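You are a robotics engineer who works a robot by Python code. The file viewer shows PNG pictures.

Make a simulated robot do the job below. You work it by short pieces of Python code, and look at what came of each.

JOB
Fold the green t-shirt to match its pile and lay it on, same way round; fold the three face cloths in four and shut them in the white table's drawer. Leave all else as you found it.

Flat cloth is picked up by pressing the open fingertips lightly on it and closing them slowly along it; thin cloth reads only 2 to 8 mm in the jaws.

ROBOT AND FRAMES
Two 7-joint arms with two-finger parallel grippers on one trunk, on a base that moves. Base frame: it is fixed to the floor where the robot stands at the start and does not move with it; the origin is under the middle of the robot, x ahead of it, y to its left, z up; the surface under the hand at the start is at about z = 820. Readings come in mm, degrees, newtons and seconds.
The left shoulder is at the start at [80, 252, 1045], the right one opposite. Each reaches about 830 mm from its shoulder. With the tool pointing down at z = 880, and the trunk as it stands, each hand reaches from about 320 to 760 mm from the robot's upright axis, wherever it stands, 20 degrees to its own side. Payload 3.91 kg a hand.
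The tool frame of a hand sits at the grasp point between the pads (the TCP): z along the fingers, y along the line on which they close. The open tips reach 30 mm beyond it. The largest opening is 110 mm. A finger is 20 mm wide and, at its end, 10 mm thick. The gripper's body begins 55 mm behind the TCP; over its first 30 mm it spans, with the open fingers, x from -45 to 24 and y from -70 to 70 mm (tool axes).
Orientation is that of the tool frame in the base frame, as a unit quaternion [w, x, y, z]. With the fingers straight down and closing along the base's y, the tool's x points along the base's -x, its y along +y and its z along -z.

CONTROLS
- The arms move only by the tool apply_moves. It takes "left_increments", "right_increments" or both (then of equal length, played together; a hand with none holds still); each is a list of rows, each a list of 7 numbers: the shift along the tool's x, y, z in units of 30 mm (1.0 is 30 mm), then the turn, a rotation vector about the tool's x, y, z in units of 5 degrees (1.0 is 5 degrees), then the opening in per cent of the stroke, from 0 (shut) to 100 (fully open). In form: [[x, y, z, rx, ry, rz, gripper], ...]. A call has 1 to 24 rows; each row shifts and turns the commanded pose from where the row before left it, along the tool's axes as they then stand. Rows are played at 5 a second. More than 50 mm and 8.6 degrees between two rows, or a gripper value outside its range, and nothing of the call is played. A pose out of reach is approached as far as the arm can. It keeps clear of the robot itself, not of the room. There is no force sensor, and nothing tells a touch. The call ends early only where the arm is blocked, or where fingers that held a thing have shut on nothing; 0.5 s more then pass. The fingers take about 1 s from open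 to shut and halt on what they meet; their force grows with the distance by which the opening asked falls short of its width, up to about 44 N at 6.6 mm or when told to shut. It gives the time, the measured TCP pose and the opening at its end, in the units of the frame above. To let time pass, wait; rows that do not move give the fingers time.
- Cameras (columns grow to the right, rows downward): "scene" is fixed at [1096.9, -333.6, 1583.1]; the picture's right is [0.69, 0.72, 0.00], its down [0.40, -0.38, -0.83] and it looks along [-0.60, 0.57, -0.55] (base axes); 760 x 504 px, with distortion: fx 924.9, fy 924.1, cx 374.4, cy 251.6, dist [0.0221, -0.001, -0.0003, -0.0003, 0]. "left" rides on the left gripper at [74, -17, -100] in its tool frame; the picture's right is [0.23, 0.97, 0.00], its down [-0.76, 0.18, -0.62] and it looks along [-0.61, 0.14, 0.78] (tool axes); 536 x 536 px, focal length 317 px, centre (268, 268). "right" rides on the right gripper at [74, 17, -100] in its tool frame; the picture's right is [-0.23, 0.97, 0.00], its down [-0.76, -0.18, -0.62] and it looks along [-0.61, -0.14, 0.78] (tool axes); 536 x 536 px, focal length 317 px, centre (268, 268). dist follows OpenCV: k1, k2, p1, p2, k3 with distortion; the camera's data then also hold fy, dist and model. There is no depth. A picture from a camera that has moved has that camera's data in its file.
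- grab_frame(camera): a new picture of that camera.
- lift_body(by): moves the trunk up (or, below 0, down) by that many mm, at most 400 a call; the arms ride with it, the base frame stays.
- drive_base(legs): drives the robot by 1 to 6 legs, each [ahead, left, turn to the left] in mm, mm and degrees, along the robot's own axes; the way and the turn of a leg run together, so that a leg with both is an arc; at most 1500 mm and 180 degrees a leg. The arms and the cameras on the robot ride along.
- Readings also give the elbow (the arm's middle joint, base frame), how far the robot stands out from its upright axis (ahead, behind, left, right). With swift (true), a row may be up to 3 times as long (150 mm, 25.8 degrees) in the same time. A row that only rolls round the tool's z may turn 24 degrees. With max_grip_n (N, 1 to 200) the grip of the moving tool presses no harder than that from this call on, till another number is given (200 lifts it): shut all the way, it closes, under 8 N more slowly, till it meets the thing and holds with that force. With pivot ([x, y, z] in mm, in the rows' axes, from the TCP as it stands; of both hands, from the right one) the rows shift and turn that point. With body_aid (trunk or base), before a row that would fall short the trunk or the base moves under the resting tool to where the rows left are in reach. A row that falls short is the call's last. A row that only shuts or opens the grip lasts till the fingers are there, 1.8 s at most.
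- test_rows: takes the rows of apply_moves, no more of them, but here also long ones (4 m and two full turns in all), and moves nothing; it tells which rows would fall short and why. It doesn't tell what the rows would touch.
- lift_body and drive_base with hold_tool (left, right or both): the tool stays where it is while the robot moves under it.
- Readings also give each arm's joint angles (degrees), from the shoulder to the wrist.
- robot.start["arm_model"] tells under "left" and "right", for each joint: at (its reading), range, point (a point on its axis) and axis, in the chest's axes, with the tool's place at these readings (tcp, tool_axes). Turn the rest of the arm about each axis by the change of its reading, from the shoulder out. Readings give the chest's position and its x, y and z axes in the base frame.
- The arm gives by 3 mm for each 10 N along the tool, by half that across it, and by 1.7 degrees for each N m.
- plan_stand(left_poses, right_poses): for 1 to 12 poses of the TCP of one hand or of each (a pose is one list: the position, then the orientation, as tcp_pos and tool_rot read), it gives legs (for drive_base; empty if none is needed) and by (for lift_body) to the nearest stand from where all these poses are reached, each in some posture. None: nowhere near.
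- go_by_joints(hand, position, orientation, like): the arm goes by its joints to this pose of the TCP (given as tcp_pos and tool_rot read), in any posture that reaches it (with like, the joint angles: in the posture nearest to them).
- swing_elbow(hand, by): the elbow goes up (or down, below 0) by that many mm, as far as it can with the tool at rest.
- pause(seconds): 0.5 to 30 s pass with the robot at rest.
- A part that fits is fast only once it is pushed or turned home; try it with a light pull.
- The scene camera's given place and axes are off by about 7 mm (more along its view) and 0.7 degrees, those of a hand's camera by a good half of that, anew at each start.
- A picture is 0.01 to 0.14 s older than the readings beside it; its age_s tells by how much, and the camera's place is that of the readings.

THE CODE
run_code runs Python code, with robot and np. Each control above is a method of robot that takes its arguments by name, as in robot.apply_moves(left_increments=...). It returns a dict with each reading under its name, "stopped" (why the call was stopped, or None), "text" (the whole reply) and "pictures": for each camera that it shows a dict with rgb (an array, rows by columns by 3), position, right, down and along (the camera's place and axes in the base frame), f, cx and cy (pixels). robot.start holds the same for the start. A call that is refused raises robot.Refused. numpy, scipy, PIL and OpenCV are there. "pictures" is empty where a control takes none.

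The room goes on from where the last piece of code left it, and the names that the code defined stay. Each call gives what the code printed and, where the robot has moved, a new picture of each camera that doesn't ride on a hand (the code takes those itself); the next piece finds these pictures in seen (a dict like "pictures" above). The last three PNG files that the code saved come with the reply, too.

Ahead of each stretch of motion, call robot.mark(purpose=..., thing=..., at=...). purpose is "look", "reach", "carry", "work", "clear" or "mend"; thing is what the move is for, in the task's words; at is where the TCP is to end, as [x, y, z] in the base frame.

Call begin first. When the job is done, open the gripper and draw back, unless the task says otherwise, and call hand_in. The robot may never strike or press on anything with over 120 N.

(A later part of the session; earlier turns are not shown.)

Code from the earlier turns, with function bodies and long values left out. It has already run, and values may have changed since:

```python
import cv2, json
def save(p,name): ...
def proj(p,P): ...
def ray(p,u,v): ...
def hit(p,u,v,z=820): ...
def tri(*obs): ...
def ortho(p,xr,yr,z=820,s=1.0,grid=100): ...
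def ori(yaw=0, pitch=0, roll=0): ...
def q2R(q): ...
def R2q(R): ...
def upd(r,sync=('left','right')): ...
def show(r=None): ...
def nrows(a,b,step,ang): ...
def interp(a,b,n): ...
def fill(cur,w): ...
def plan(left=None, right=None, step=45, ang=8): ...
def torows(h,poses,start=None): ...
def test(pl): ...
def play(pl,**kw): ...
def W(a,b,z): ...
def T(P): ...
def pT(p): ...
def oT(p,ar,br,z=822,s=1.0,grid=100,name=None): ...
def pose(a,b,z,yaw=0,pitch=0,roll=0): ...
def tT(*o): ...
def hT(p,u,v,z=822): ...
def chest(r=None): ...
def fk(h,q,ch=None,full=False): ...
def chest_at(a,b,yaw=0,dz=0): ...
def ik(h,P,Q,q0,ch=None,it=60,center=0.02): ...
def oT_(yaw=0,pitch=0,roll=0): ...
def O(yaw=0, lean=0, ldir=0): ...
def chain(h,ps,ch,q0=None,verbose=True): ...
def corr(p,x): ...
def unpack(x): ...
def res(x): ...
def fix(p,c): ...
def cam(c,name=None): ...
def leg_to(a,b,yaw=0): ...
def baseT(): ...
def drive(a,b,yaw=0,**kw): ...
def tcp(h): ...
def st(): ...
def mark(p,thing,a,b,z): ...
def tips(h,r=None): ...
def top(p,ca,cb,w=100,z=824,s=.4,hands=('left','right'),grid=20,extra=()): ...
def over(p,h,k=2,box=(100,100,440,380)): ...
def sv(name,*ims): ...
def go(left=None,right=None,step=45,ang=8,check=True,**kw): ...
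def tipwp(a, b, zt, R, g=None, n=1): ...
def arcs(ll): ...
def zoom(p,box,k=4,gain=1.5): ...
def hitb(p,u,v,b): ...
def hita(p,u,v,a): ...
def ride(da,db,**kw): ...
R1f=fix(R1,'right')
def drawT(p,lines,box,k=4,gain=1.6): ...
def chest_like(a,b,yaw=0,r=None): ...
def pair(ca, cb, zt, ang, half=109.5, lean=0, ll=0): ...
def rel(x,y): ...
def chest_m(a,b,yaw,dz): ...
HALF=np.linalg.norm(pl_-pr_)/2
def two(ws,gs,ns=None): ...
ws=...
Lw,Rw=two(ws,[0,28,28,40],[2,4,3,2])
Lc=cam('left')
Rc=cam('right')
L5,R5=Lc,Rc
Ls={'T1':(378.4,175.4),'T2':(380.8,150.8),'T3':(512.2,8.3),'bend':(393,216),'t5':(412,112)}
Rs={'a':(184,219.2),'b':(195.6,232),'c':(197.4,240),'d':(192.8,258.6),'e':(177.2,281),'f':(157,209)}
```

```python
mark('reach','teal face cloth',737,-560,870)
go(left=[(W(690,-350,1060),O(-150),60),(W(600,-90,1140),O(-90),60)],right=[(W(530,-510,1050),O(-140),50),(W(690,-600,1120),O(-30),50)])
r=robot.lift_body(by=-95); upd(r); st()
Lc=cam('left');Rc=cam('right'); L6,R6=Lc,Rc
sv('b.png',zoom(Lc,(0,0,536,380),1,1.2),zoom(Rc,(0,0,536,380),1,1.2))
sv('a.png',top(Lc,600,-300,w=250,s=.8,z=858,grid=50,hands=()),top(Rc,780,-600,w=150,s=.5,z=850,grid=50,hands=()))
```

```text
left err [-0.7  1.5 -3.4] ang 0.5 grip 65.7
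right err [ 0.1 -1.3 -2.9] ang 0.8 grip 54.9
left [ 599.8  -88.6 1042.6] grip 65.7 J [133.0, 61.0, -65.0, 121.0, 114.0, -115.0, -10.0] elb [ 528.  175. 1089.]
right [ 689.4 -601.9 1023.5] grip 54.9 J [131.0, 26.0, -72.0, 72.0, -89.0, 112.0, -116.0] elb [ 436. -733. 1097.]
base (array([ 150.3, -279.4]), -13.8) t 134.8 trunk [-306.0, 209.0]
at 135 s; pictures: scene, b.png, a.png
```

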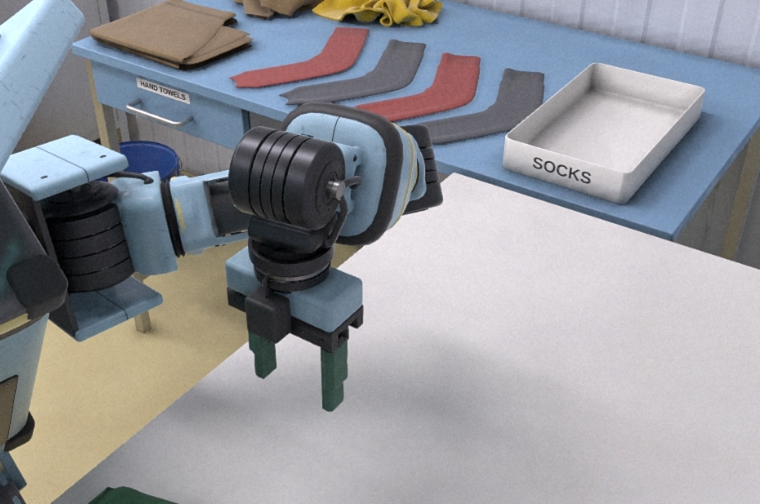

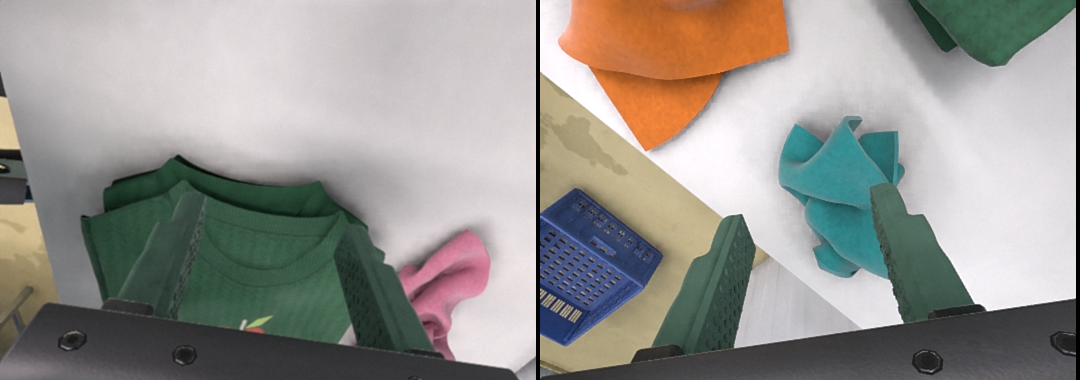

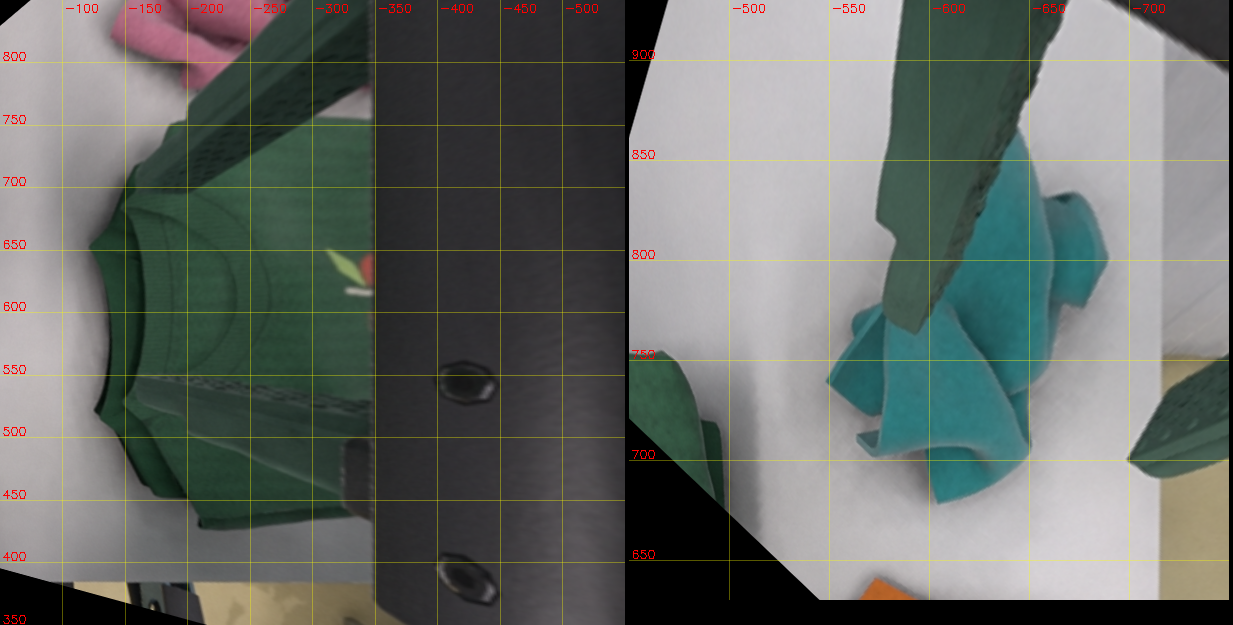

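```python
sv('a.png',zoom(L6,(60,130,420,350),4,1.7))
sv('b.png',zoom(R6,(220,100,390,290),5,1.3),zoom(L5,(360,0,536,240),4,1.3))
Rs={'p':(256,124.4),'q':(321,119),'r':(357,130.6),'s':(307,116.5)}
for n,l in Ls.items():
    for m,r_ in Rs.items():
        X,e=tT((L5,*l),(R6,*r_))
        if e[0]<5: print(n,m,X,e)
```

```text
T1 q [ 715.9 -564.1  834.8] [0.8 0.8]
T1 r [ 728.4 -546.8  875.2] [2.1 2.1]
T1 s [ 710.6 -572.5  816.7] [1. 1.]
T2 q [ 726.  -567.6  804.3] [1.7 1.7]
T2 r [ 737.9 -548.2  853.6] [0.1 0.1]
T2 s [ 720.9 -577.3  781.5] [1.7 1.7]
bend p [ 681.3 -605.8  820.2] [4.9 4.9]
bend q [ 704.3 -563.8  882.4] [1.8 1.8]
bend r [ 716.7 -549.1  910.3] [0.4 0.4]
bend s [ 699.3 -570.8  870.3] [1.8 1.8]
at 135 s; pictures: a.png, b.png
```

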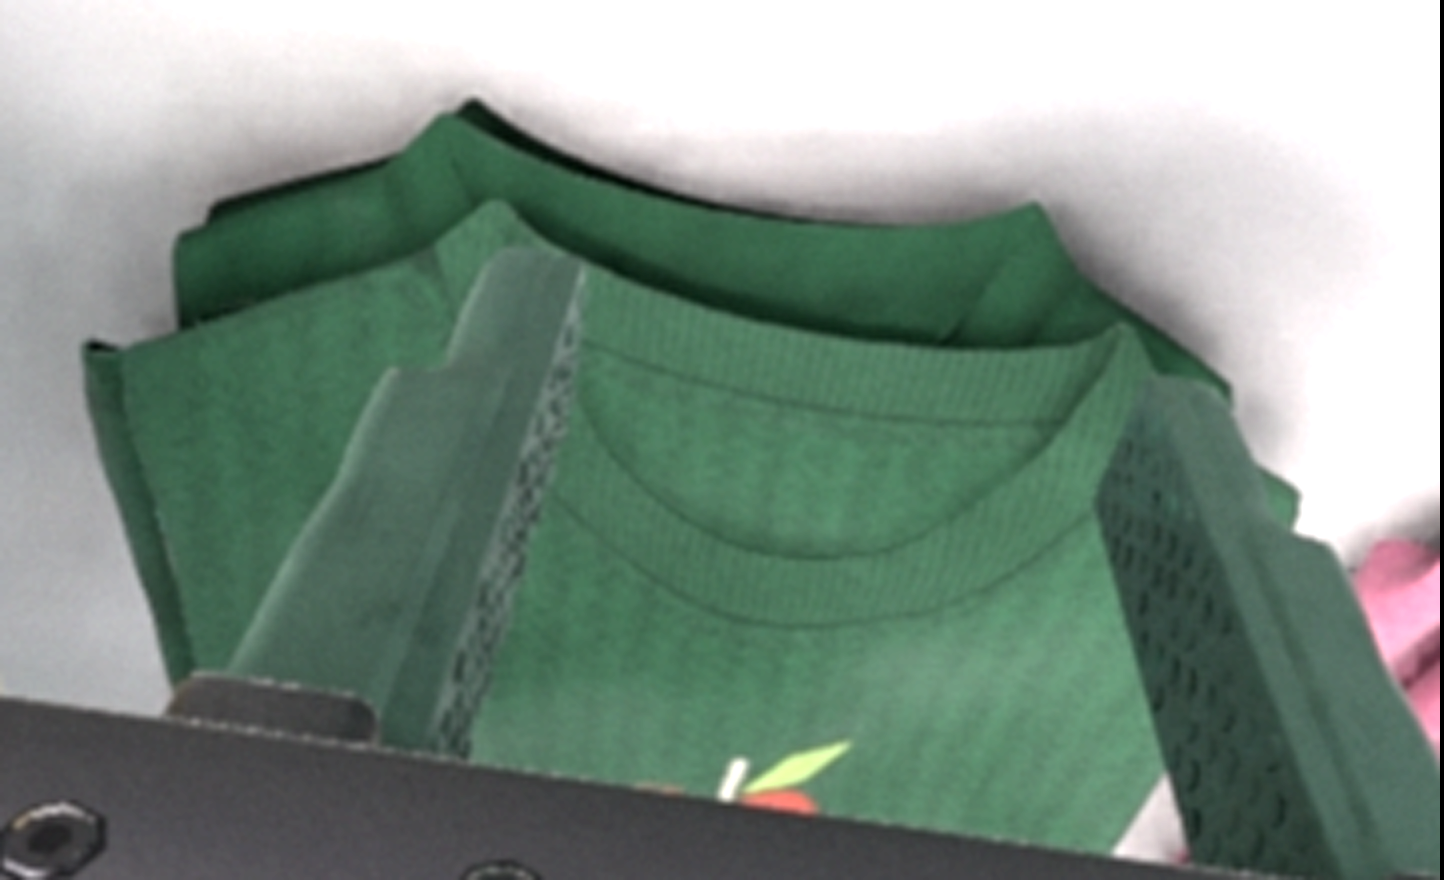

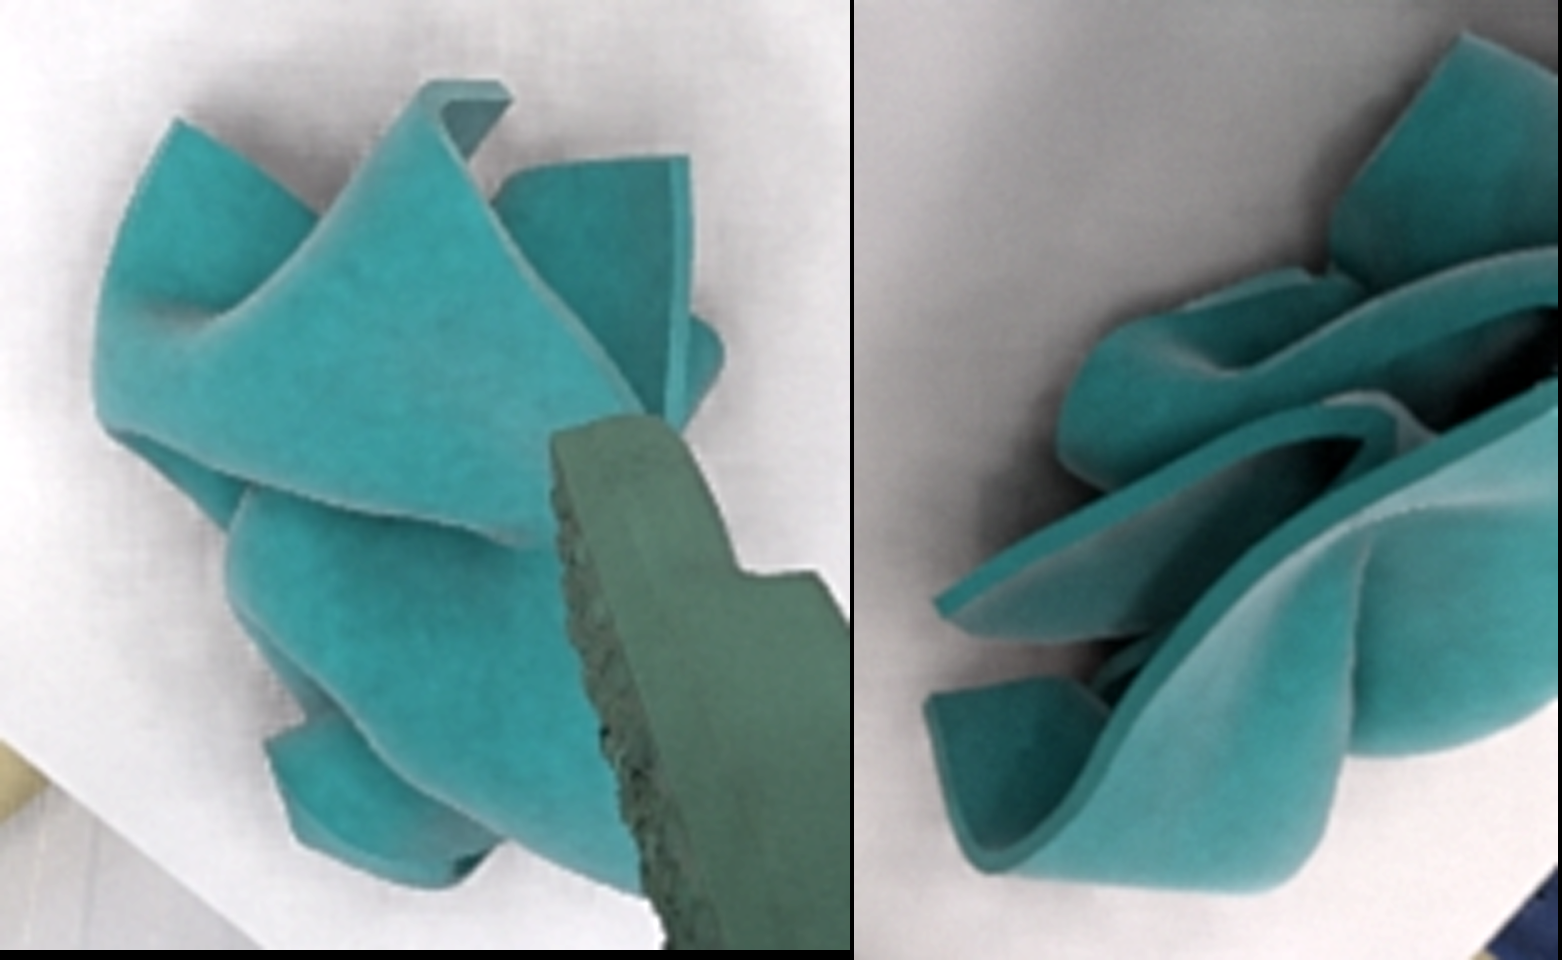

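```python
def plane_hit(pA,uv1,uv2,pB,uv):
    n=np.cross(ray(pA,*uv1),ray(pA,*uv2)); d=ray(pB,*uv); t=(pA['position']-pB['position'])@n/(d@n); return T(pB['position']+t*d).round(1)
print([plane_hit(R6,(356,131),(355,185),L5,uv) for uv in[(381,150),(410,133),(450,114),(478,101)]])
Rg=O(-64,20,-64)
tp=np.array([744,-560,840.]); back=-T(Rg[:,2])
go(right=[tipwp(*(tp+back*50),Rg,24)]); st()
Rc=cam('right')
def dots(p,pts,box,k=4,gain=1.3,h=None):
    im=zoom(p,box,k,gain).copy(); box=np.array(box)
    for x in pts:
        uv=(proj(p,W(*x))[0]-box[:2]+.5)*k-.5; cv2.circle(im,tuple(int(v) for v in uv.round()),4,(255,0,0),1)
    return im
def ghost(p,tp,R,g,box,k=4,gain=1.3,pts=()):
    im=dots(p,pts,box,k,gain); box=np.array(box); c=W(*tp)
    for s in(-1,1):
        f=np.array([c+R@[x,s*y,0] for x,y in[(-10,g/2),(10,g/2),(10,g/2+10),(-10,g/2+10)]])
        uv=(proj(p,f)[0]-box[:2]+.5)*k-.5; cv2.polylines(im,[uv.round().astype(np.int32)],True,(255,0,255),1)
    return im
sv('a.png',ghost(Rc,tp,Rg,26,(140,40,400,280),4,pts=[(738,-548,854),(716,-564,835)]))
```

```text
[array([ 737.9, -548.7,  851.7]), array([ 754.1, -560.9,  855.2]), array([ 772. , -575.6,  863. ]), array([ 783. , -584.7,  868.2])]
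right err [-0.6 -0.3 -1.9] ang 0.5 grip 26.7
left [ 600.   -89.1 1042.1] grip 65.7 J [134.0, 61.0, -65.0, 121.0, 114.0, -115.0, -10.0] elb [ 528.  175. 1089.]
right [ 731.3 -535.5  913.3] grip 26.7 J [131.0, 15.0, -93.0, 76.0, -102.0, 97.0, -71.0] elb [ 468. -678. 1085.]
base (array([ 150.3, -279.4]), -13.8) t 136.4 trunk [-306.0, 209.0]
at 136 s; pictures: scene, a.png
```

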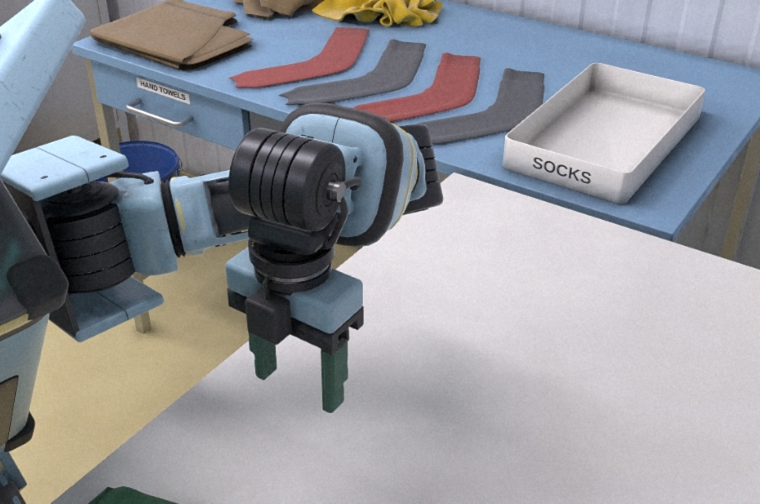

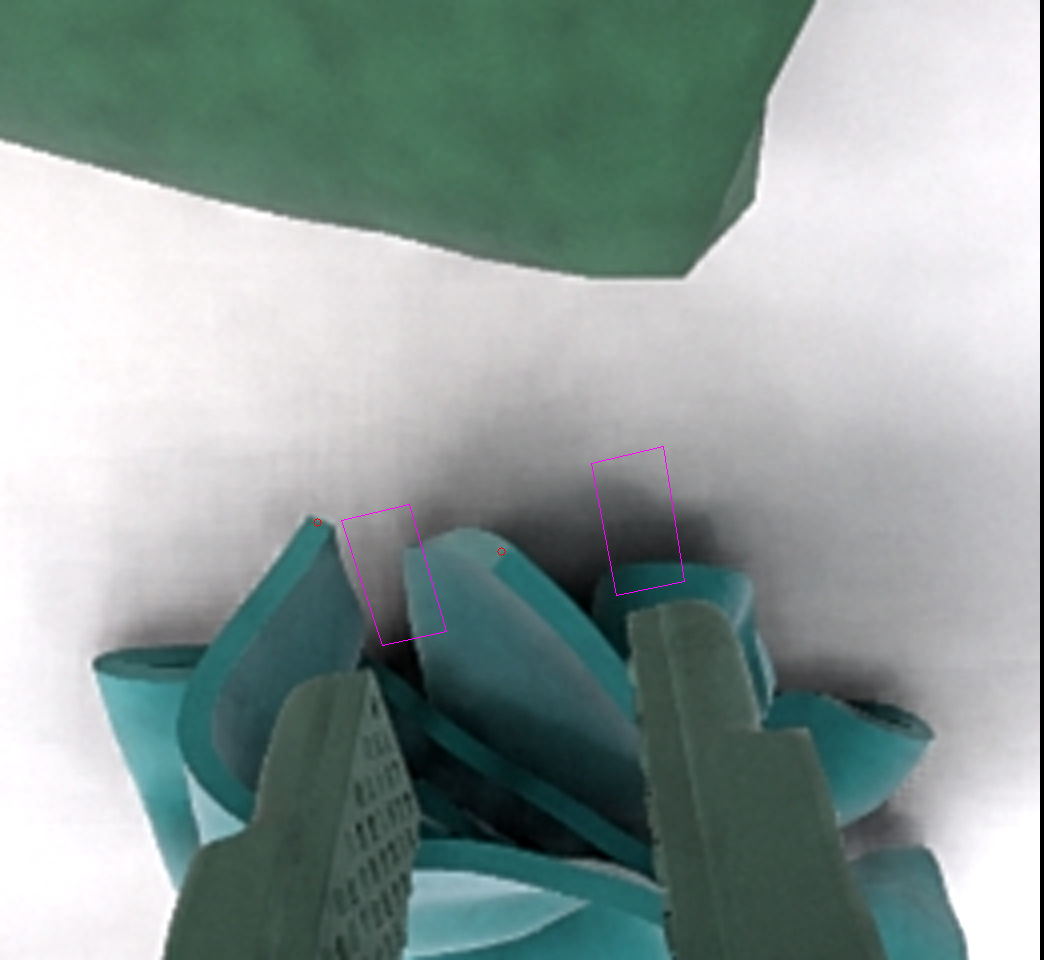

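```python
tp=np.array([744,-563,839.])
go(right=[tipwp(*tp,Rg,24,3)])
Rc=cam('right'); i1=zoom(Rc,(140,100,400,300),3,1.3)
go(right=[(None,None,0,5)])
mark('carry','teal face cloth',600,0,1200)
go(right=[tipwp(735,-555,920,O(-64,10,-64),0,4)])
Rc=cam('right'); sv('a.png',i1,zoom(Rc,(100,0,436,380),2,1.3))
```

```text
right err [-0.1 -0.3 -1.7] ang 0.5 grip 26.7
right err [-0.3 -0.3 -1.8] ang 0.5 grip 2.7
right err [-0.   0.1 -1.3] ang 0.3 grip 2.7
at 142 s; pictures: scene, a.png
```

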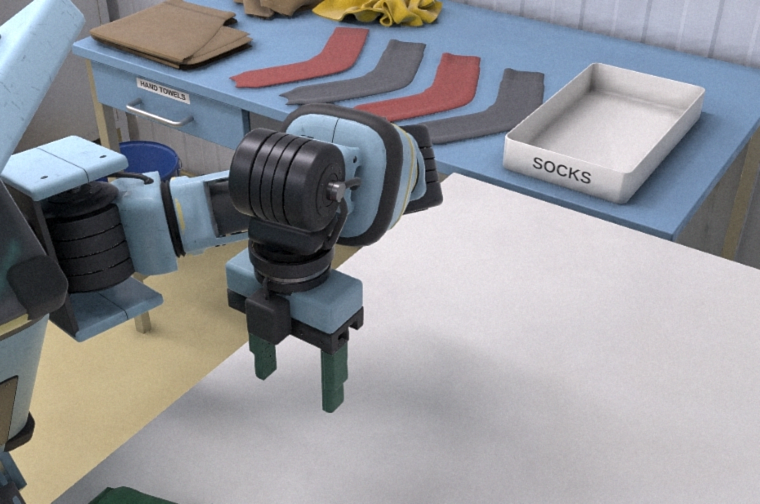

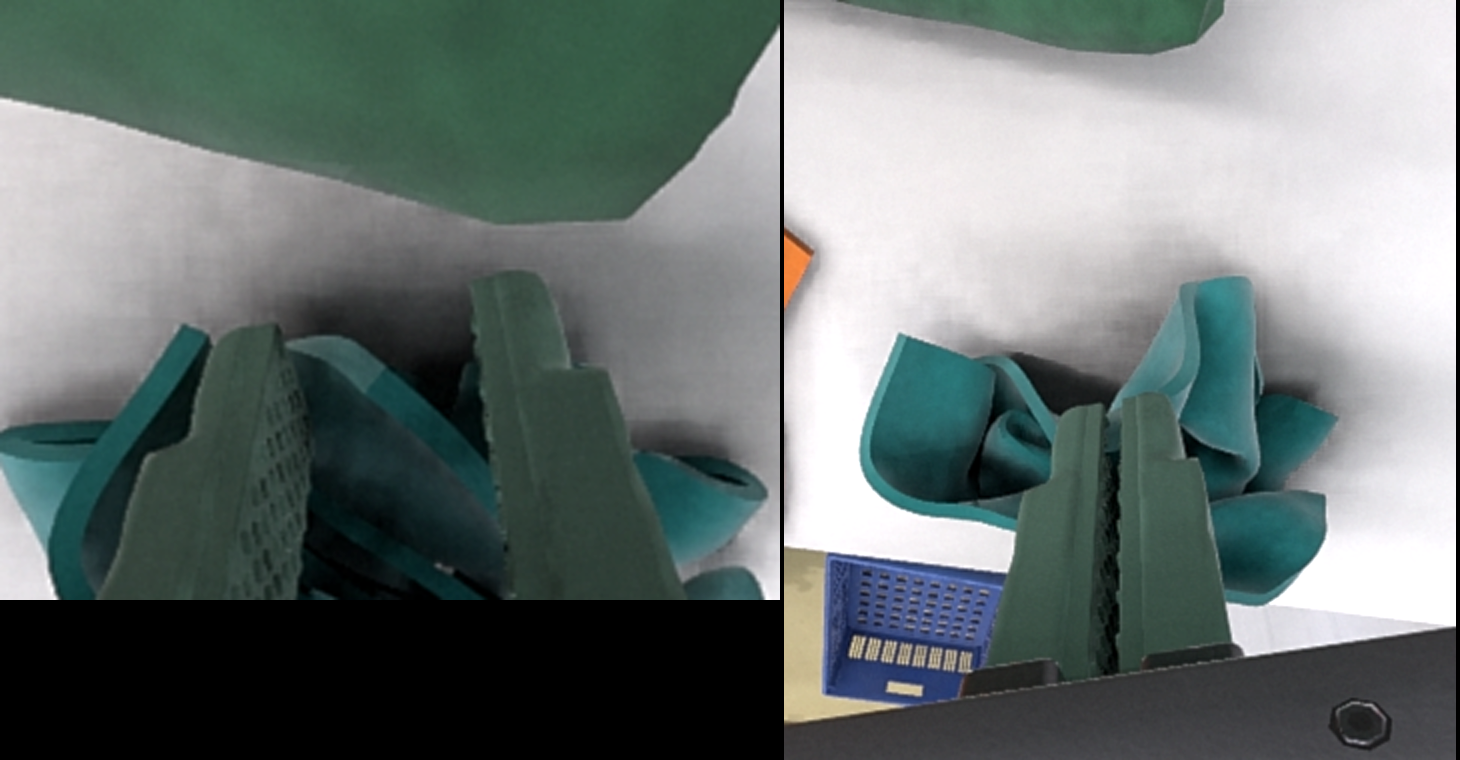

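```python
go(right=[tipwp(725,-570,1100,O(-70,15,-30),0),tipwp(690,-560,1320,O(-80,45,-14),0)],step=35); st()
Rc=cam('right'); sv('a.png',zoom(Rc,(0,0,536,380),2,1.2))
```

```text
right err [-0.7  2.1 -1.3] ang 0.6 grip 2.7
left [ 600.1  -89.1 1041.9] grip 65.7 J [134.0, 61.0, -65.0, 121.0, 114.0, -115.0, -10.0] elb [ 528.  175. 1089.]
right [ 669.2 -552.7 1339.9] grip 2.7 J [167.0, 20.0, -77.0, 66.0, -96.0, 100.0, -69.0] elb [ 369. -679. 1271.]
base (array([ 150.3, -279.4]), -13.8) t 144.8 trunk [-306.0, 209.0]
at 145 s; pictures: scene, a.png
```

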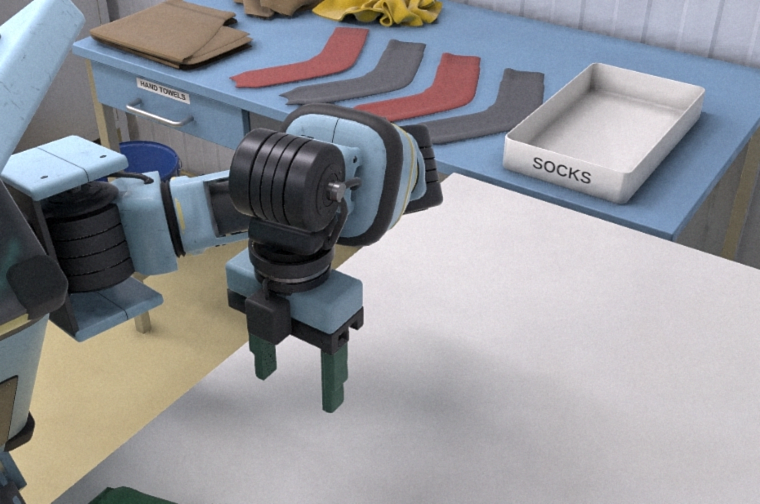

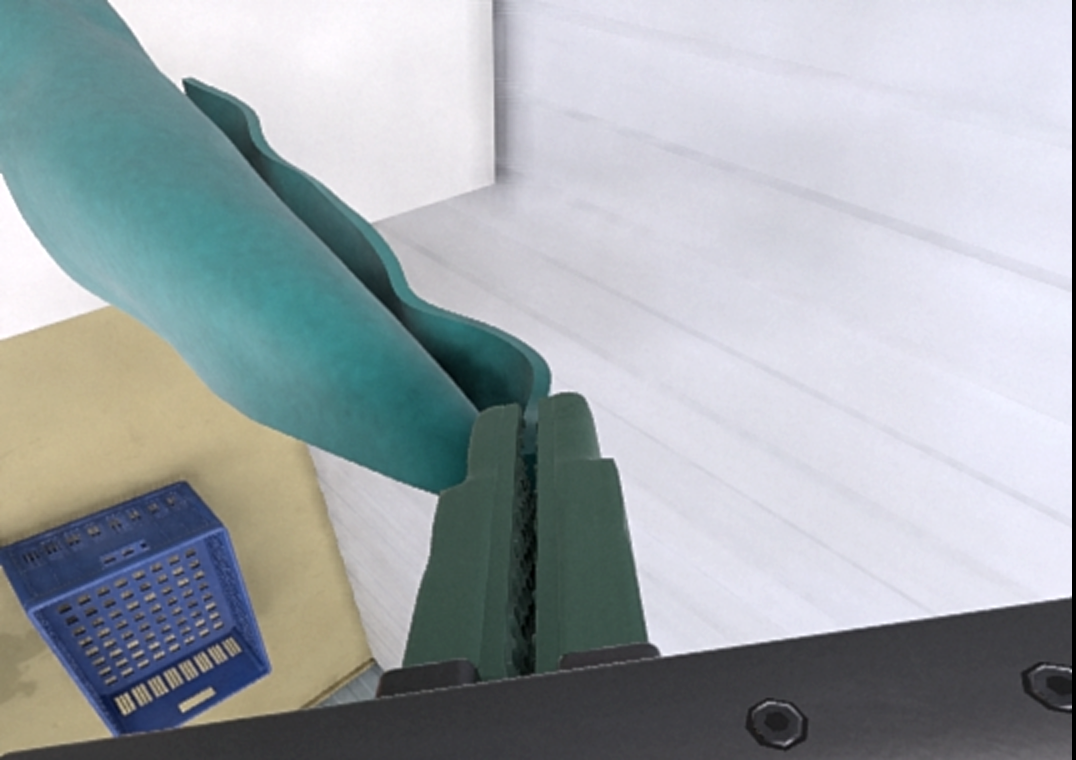

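```python
def relT(x,y):
    (a0,b0),hd=baseT(); c,s=np.cos(np.radians(hd)),np.sin(np.radians(hd)); return a0+x*c-y*s,b0+x*s+y*c
hd=baseT()[1]
mark('reach','teal face cloth',*relT(540,200),1030)
go(left=[(W(*relT(540,200),1030),O(hd-90,55,hd-90),45)]); st()
Lc=cam('left'); sv('a.png',zoom(Lc,(0,0,536,380),2,1.2))
```

```text
left err [ 1.   0.2 -0.1] ang 0.5 grip 48.6
left [ 723.5 -214.  1029.9] grip 48.6 J [114.0, 54.0, -60.0, 94.0, 127.0, -76.0, -49.0] elb [ 558.  142. 1023.]
right [ 669.5 -553.2 1339.4] grip 2.7 J [167.0, 20.0, -77.0, 67.0, -96.0, 100.0, -69.0] elb [ 368. -681. 1272.]
base (array([ 150.3, -279.4]), -13.8) t 148.6 trunk [-306.0, 209.0]
at 149 s; pictures: scene, a.png
```

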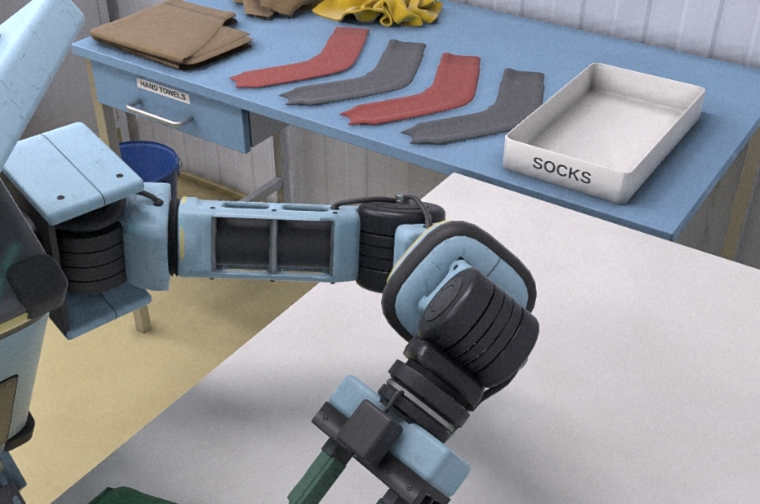

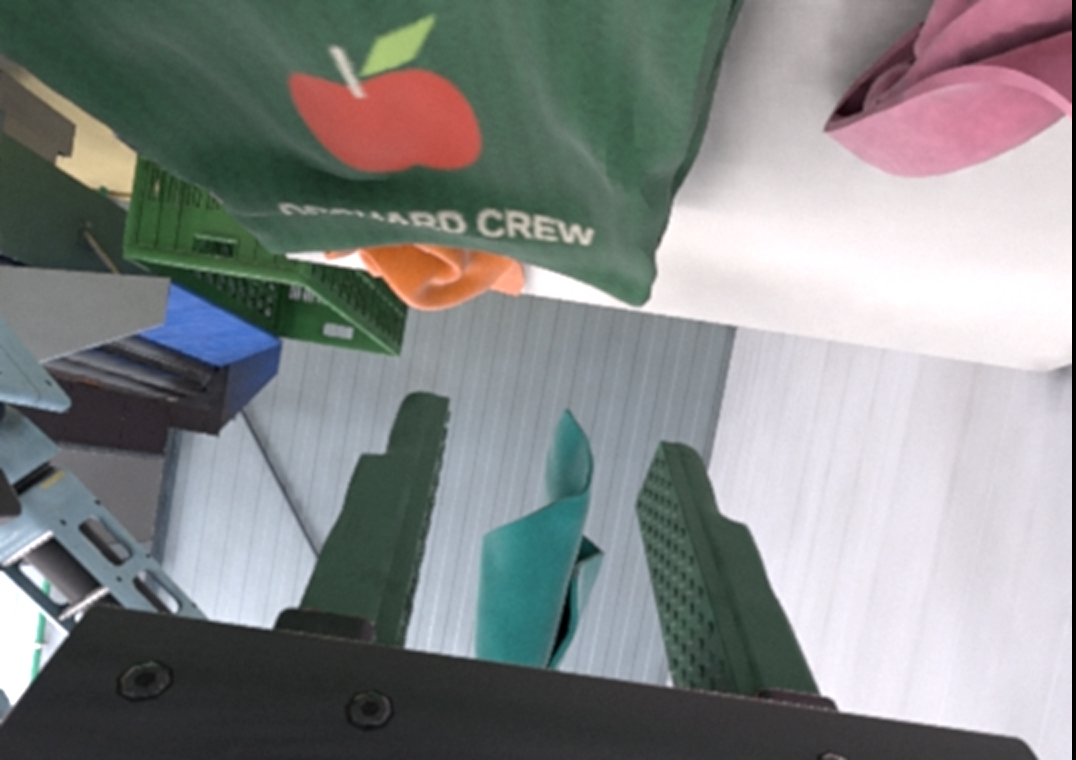

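```python
print('bottom',hitb(Lc,284,204,-560),'corners',hitb(Lc,242,268,-550),hitb(Lc,302,276,-570),hitb(Lc,291,267,-570))
print(tT((Lc,302,276),(Rc,92,40)),tT((Lc,291,267),(Rc,92,40)))
L7=Lc
```

```text
bottom [ 692. -560.  951.] corners [ 648. -550. 1055.] [ 737. -570. 1052.] [ 718. -570. 1042.]
(array([ 735.5, -546. , 1050.2]), array([1.6, 1.6])) (array([ 727.1, -546.6, 1043.6]), array([8.5, 8.5]))
at 149 s; pictures: none, as the robot has not moved
```

```python
mark('carry','teal face cloth',700,190,1340)
drive(100,330,0); st()
Lc=cam('left'); Rc=cam('right'); Sc=cam('scene')
sv('a.png',zoom(Lc,(200,170,340,340),5,1.2),zoom(Rc,(0,0,300,260),2,1.2))
```

```text
drive stopped None base (array([104.8, 322.7]), 0.0)
left [ 644.   528.  1029.5] grip 48.6 J [114.0, 54.0, -60.0, 94.0, 127.0, -76.0, -49.0] elb [ 397.  833. 1023.]
right [ 674.4  185.7 1339.7] grip 2.7 J [167.0, 20.0, -77.0, 67.0, -96.0, 100.0, -68.0] elb [ 414.  -11. 1272.]
base (array([104.8, 322.7]), 0.0) t 155.0 trunk [-306.0, 208.0]
at 157 s; pictures: scene, a.png
```

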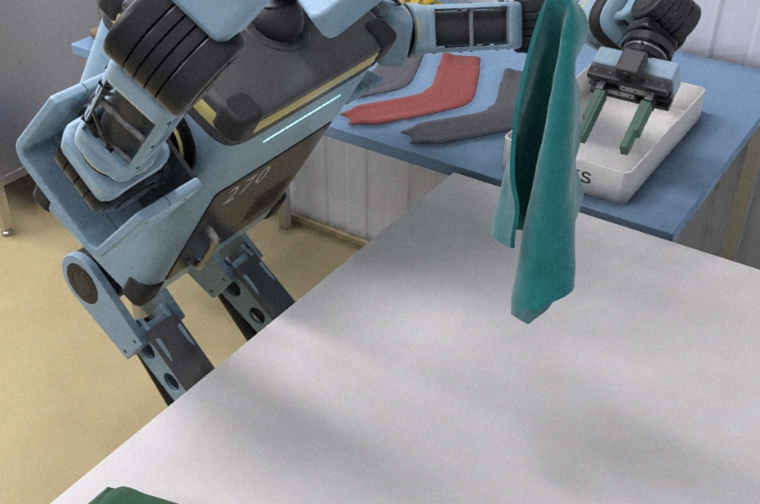

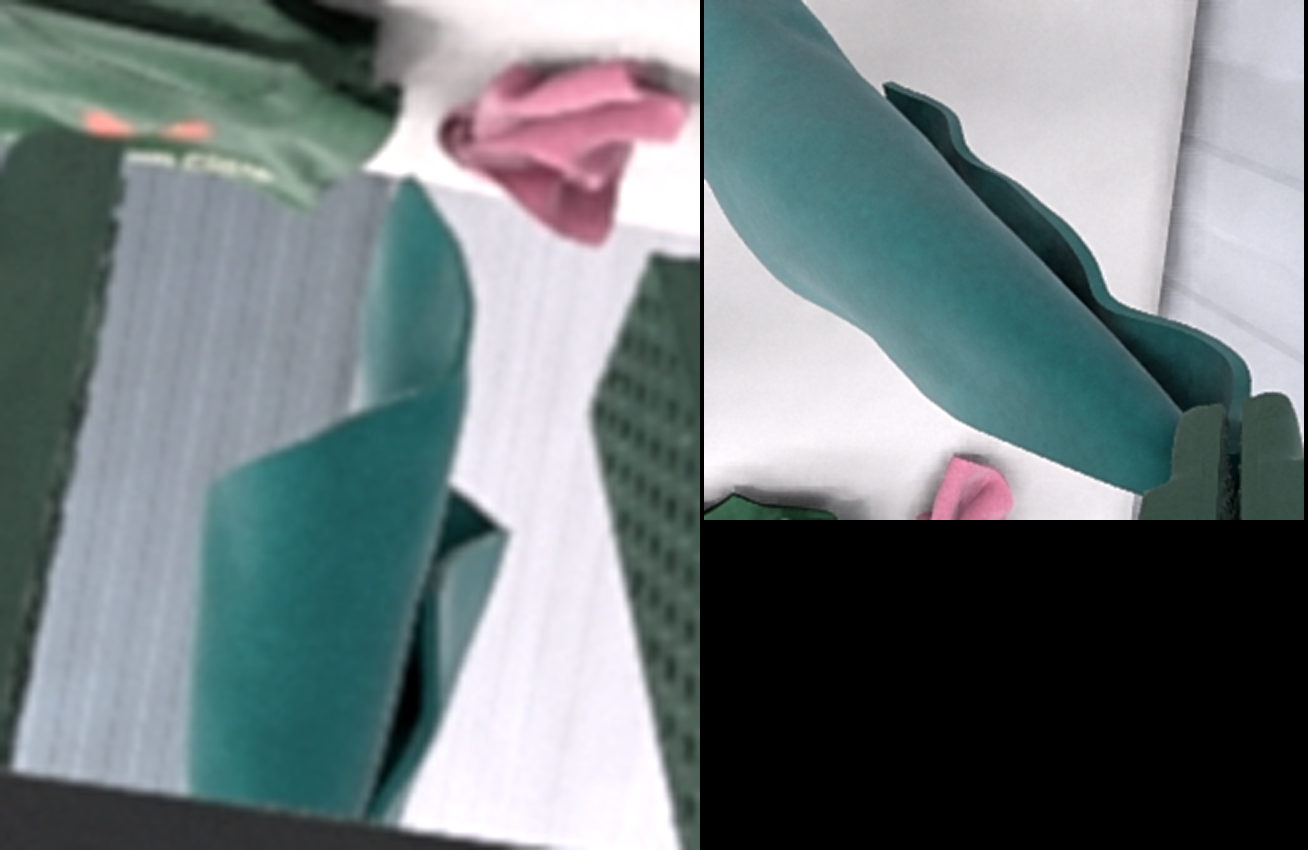

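```python
sv('a.png',zoom(Sc,(470,0,610,335),3,1.5),zoom(Sc,(480,160,600,335),6,1.5))
for n,o in {'B':[(Lc,301.6,276.2),(Rc,92,41)],'Bs':[(Lc,301.6,276.2),(Sc,583,197)],'D':[(Lc,241.7,267),(Sc,514,247)],'D2':[(Lc,241.7,267),(Sc,492,236)],'tip':[(Lc,282,205),(Sc,528,323)],'x':[(Lc,290,267),(Sc,514,247)]}.items(): print(n,tT(*o))
```

```text
B (array([ 736.7,  208.5, 1050.3]), array([1.4, 1.4]))
Bs (array([ 703.6,  312.7, 1045.7]), array([7.5, 7.5]))
D (array([ 663. ,  184.2, 1047.4]), array([12.5, 12.5]))
D2 (array([ 653. ,  172.8, 1054. ]), array([0.2, 0.2]))
tip (array([697.5, 184.1, 951.8]), array([2., 2.]))
x (array([ 704.3,  169.4, 1048.5]), array([23.5, 23.5]))
at 157 s; pictures: a.png
```

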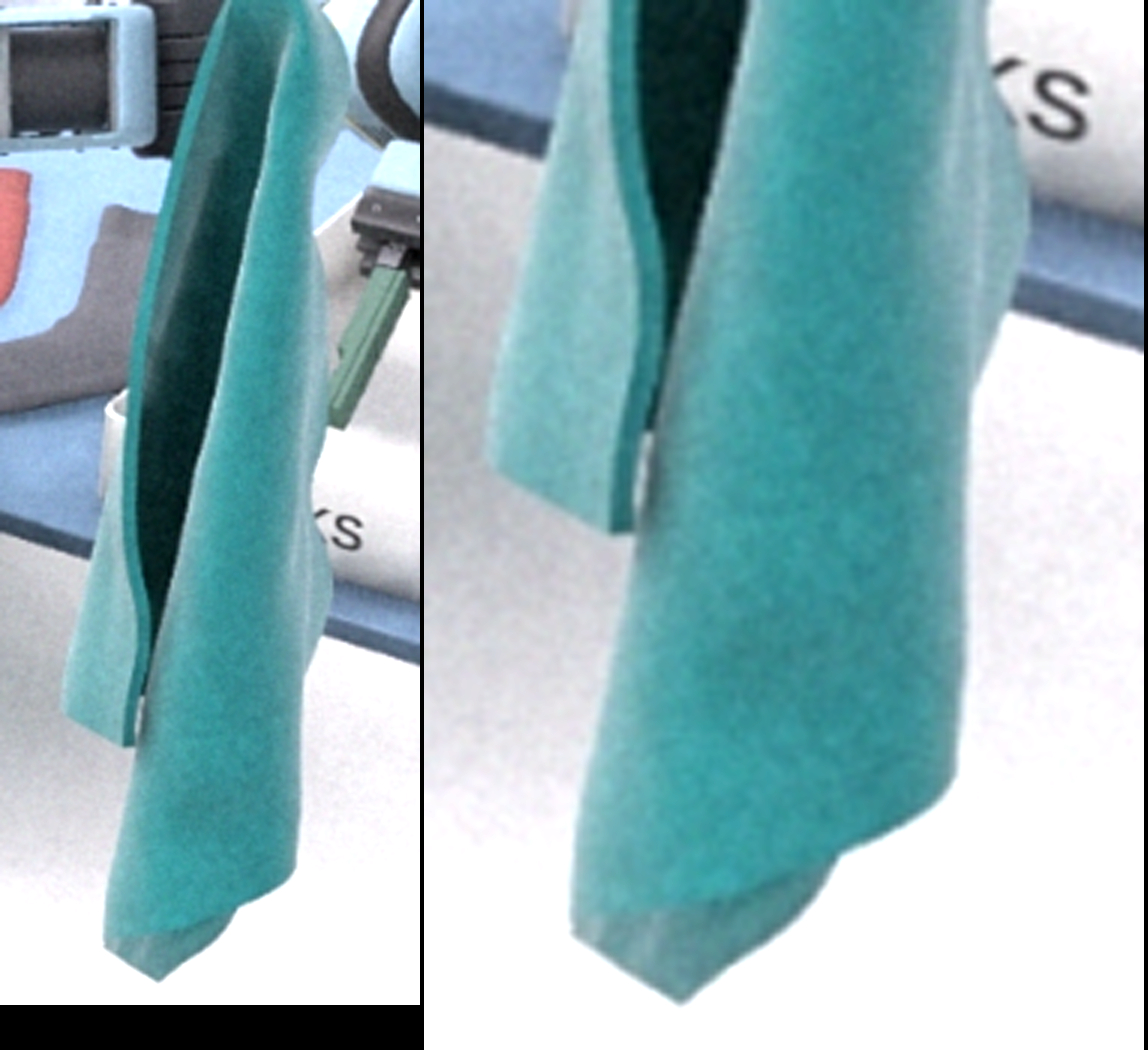

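```python
mark('reach','teal face cloth',739,216,1058)
Rg=O(-100,85,-100); tp=np.array([733,186,1054.]); back=-T(Rg[:,2])
go(left=[tipwp(*(tp+back*75),Rg,24)]); st()
Lc=cam('left'); Rc=cam('right')
sv('a.png',ghost(Lc,tp,Rg,26,(150,60,390,320),3,pts=[(736.7,208.5,1050.3)]),ghost(Rc,tp,Rg,26,(40,0,240,200),3,pts=[(736.7,208.5,1050.3)]))
```

```text
left err [ 0.5 -0.5  0.5] ang 0.3 grip 26.7
left [ 751.6  288.4 1063.7] grip 26.7 J [114.0, 8.0, -53.0, 46.0, 136.0, -73.0, -70.0] elb [ 514.  600. 1006.]
right [ 674.4  185.2 1339.7] grip 2.7 J [167.0, 20.0, -77.0, 66.0, -96.0, 100.0, -69.0] elb [ 414.  -11. 1271.]
base (array([104.8, 322.8]), 0.0) t 159.1 trunk [-306.0, 208.0]
at 160 s; pictures: scene, a.png
```

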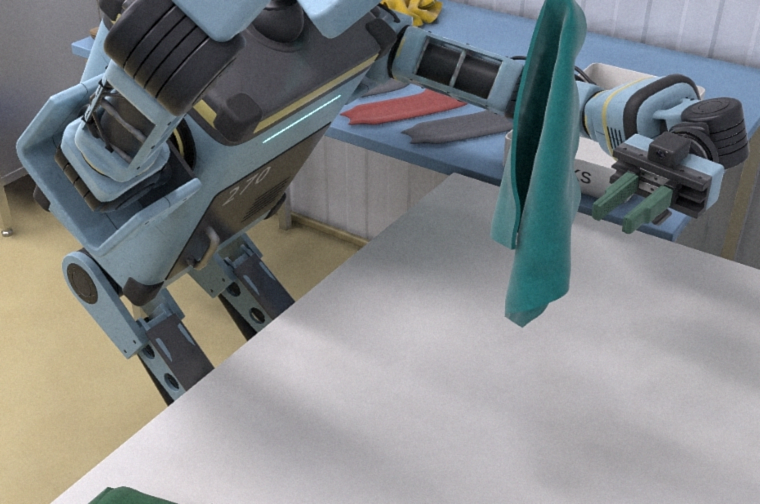

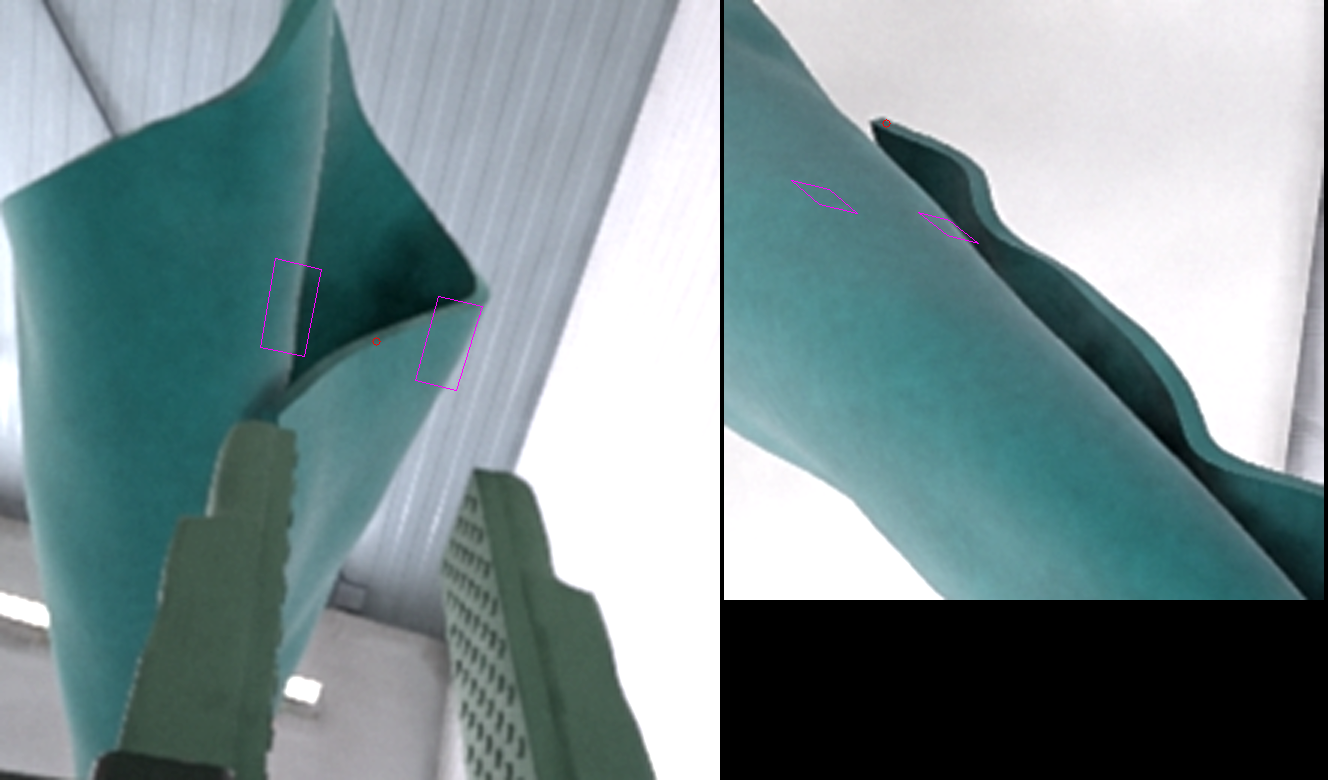

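```python
L8=Lc;R8=Rc
Lc=cam('left'); Rc=cam('right'); Sc=cam('scene')
print(tT((L8,242,198),(R8,89.7,40.3)),tT((L8,312,158),(R8,89.7,40.3)))
print(tT((L8,312,158),(Sc,568,293)))
sv('a.png',zoom(Lc,(130,0,390,340),3,1.5),zoom(Sc,(480,100,640,340),4,1.5))
sv('b.png',zoom(Rc,(0,0,200,200),4,1.3))
```

```text
(array([ 722.7,  211.4, 1070.6]), array([2.4, 2.4])) (array([ 748.2,  206.5, 1033.7]), array([7.8, 7.8]))
(array([ 758.2,  126.2, 1053.1]), array([0.6, 0.6]))
at 162 s; pictures: a.png, b.png
```

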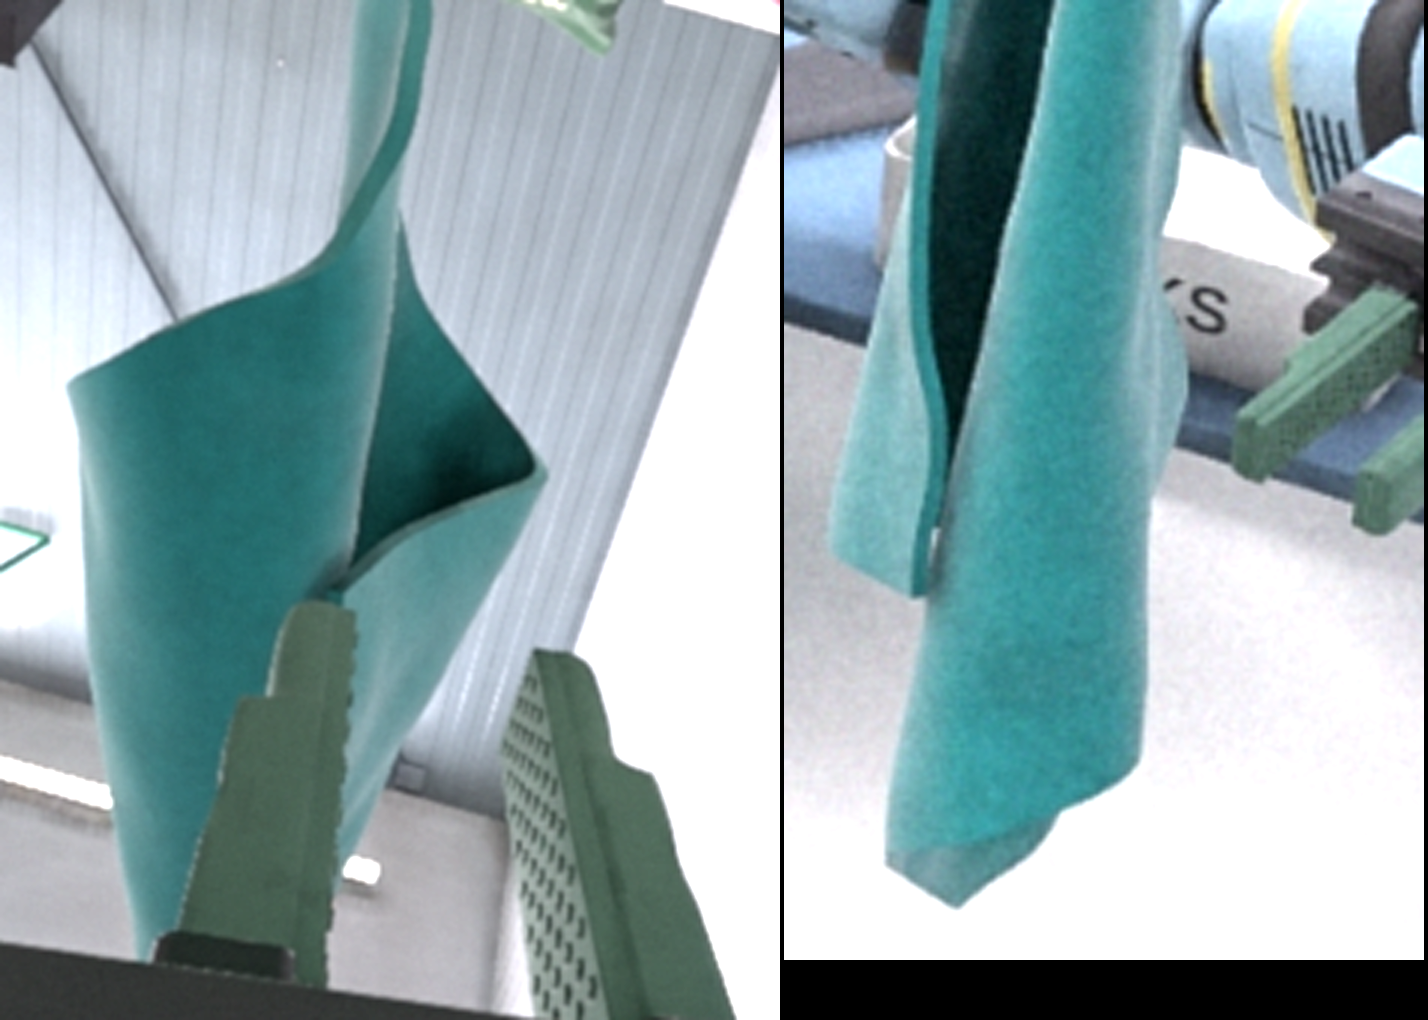

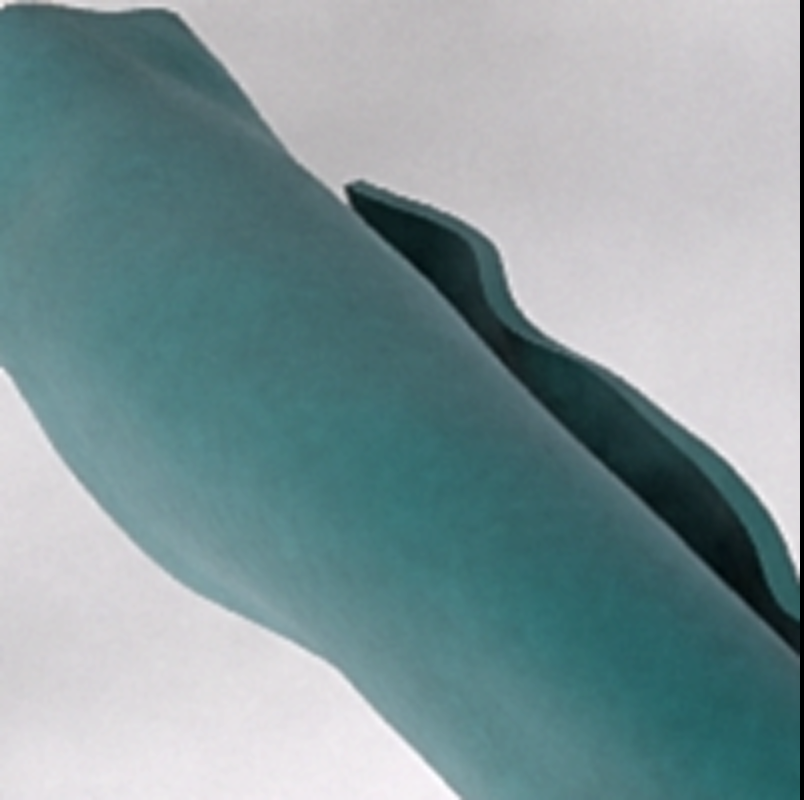

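```python
Rg=O(-75,85,-75); B=np.array([722.5,210,1070.]); back=-T(Rg[:,2]); yv=T(Rg[:,1])
tp=B-back*17+[0,0,5]+yv*3
go(left=[tipwp(*(tp+back*32),Rg,20,3)])
Lc=cam('left'); Rc=cam('right'); Sc=cam('scene')
sv('a.png',ghost(Lc,tp,Rg,22,(150,60,390,320),3,1.5,pts=[B]),ghost(Rc,tp,Rg,22,(20,0,180,160),4,pts=[B]))
```

```text
left err [ 0.1  0.1 -0.2] ang 0.4 grip 23.7
at 163 s; pictures: scene, a.png
```

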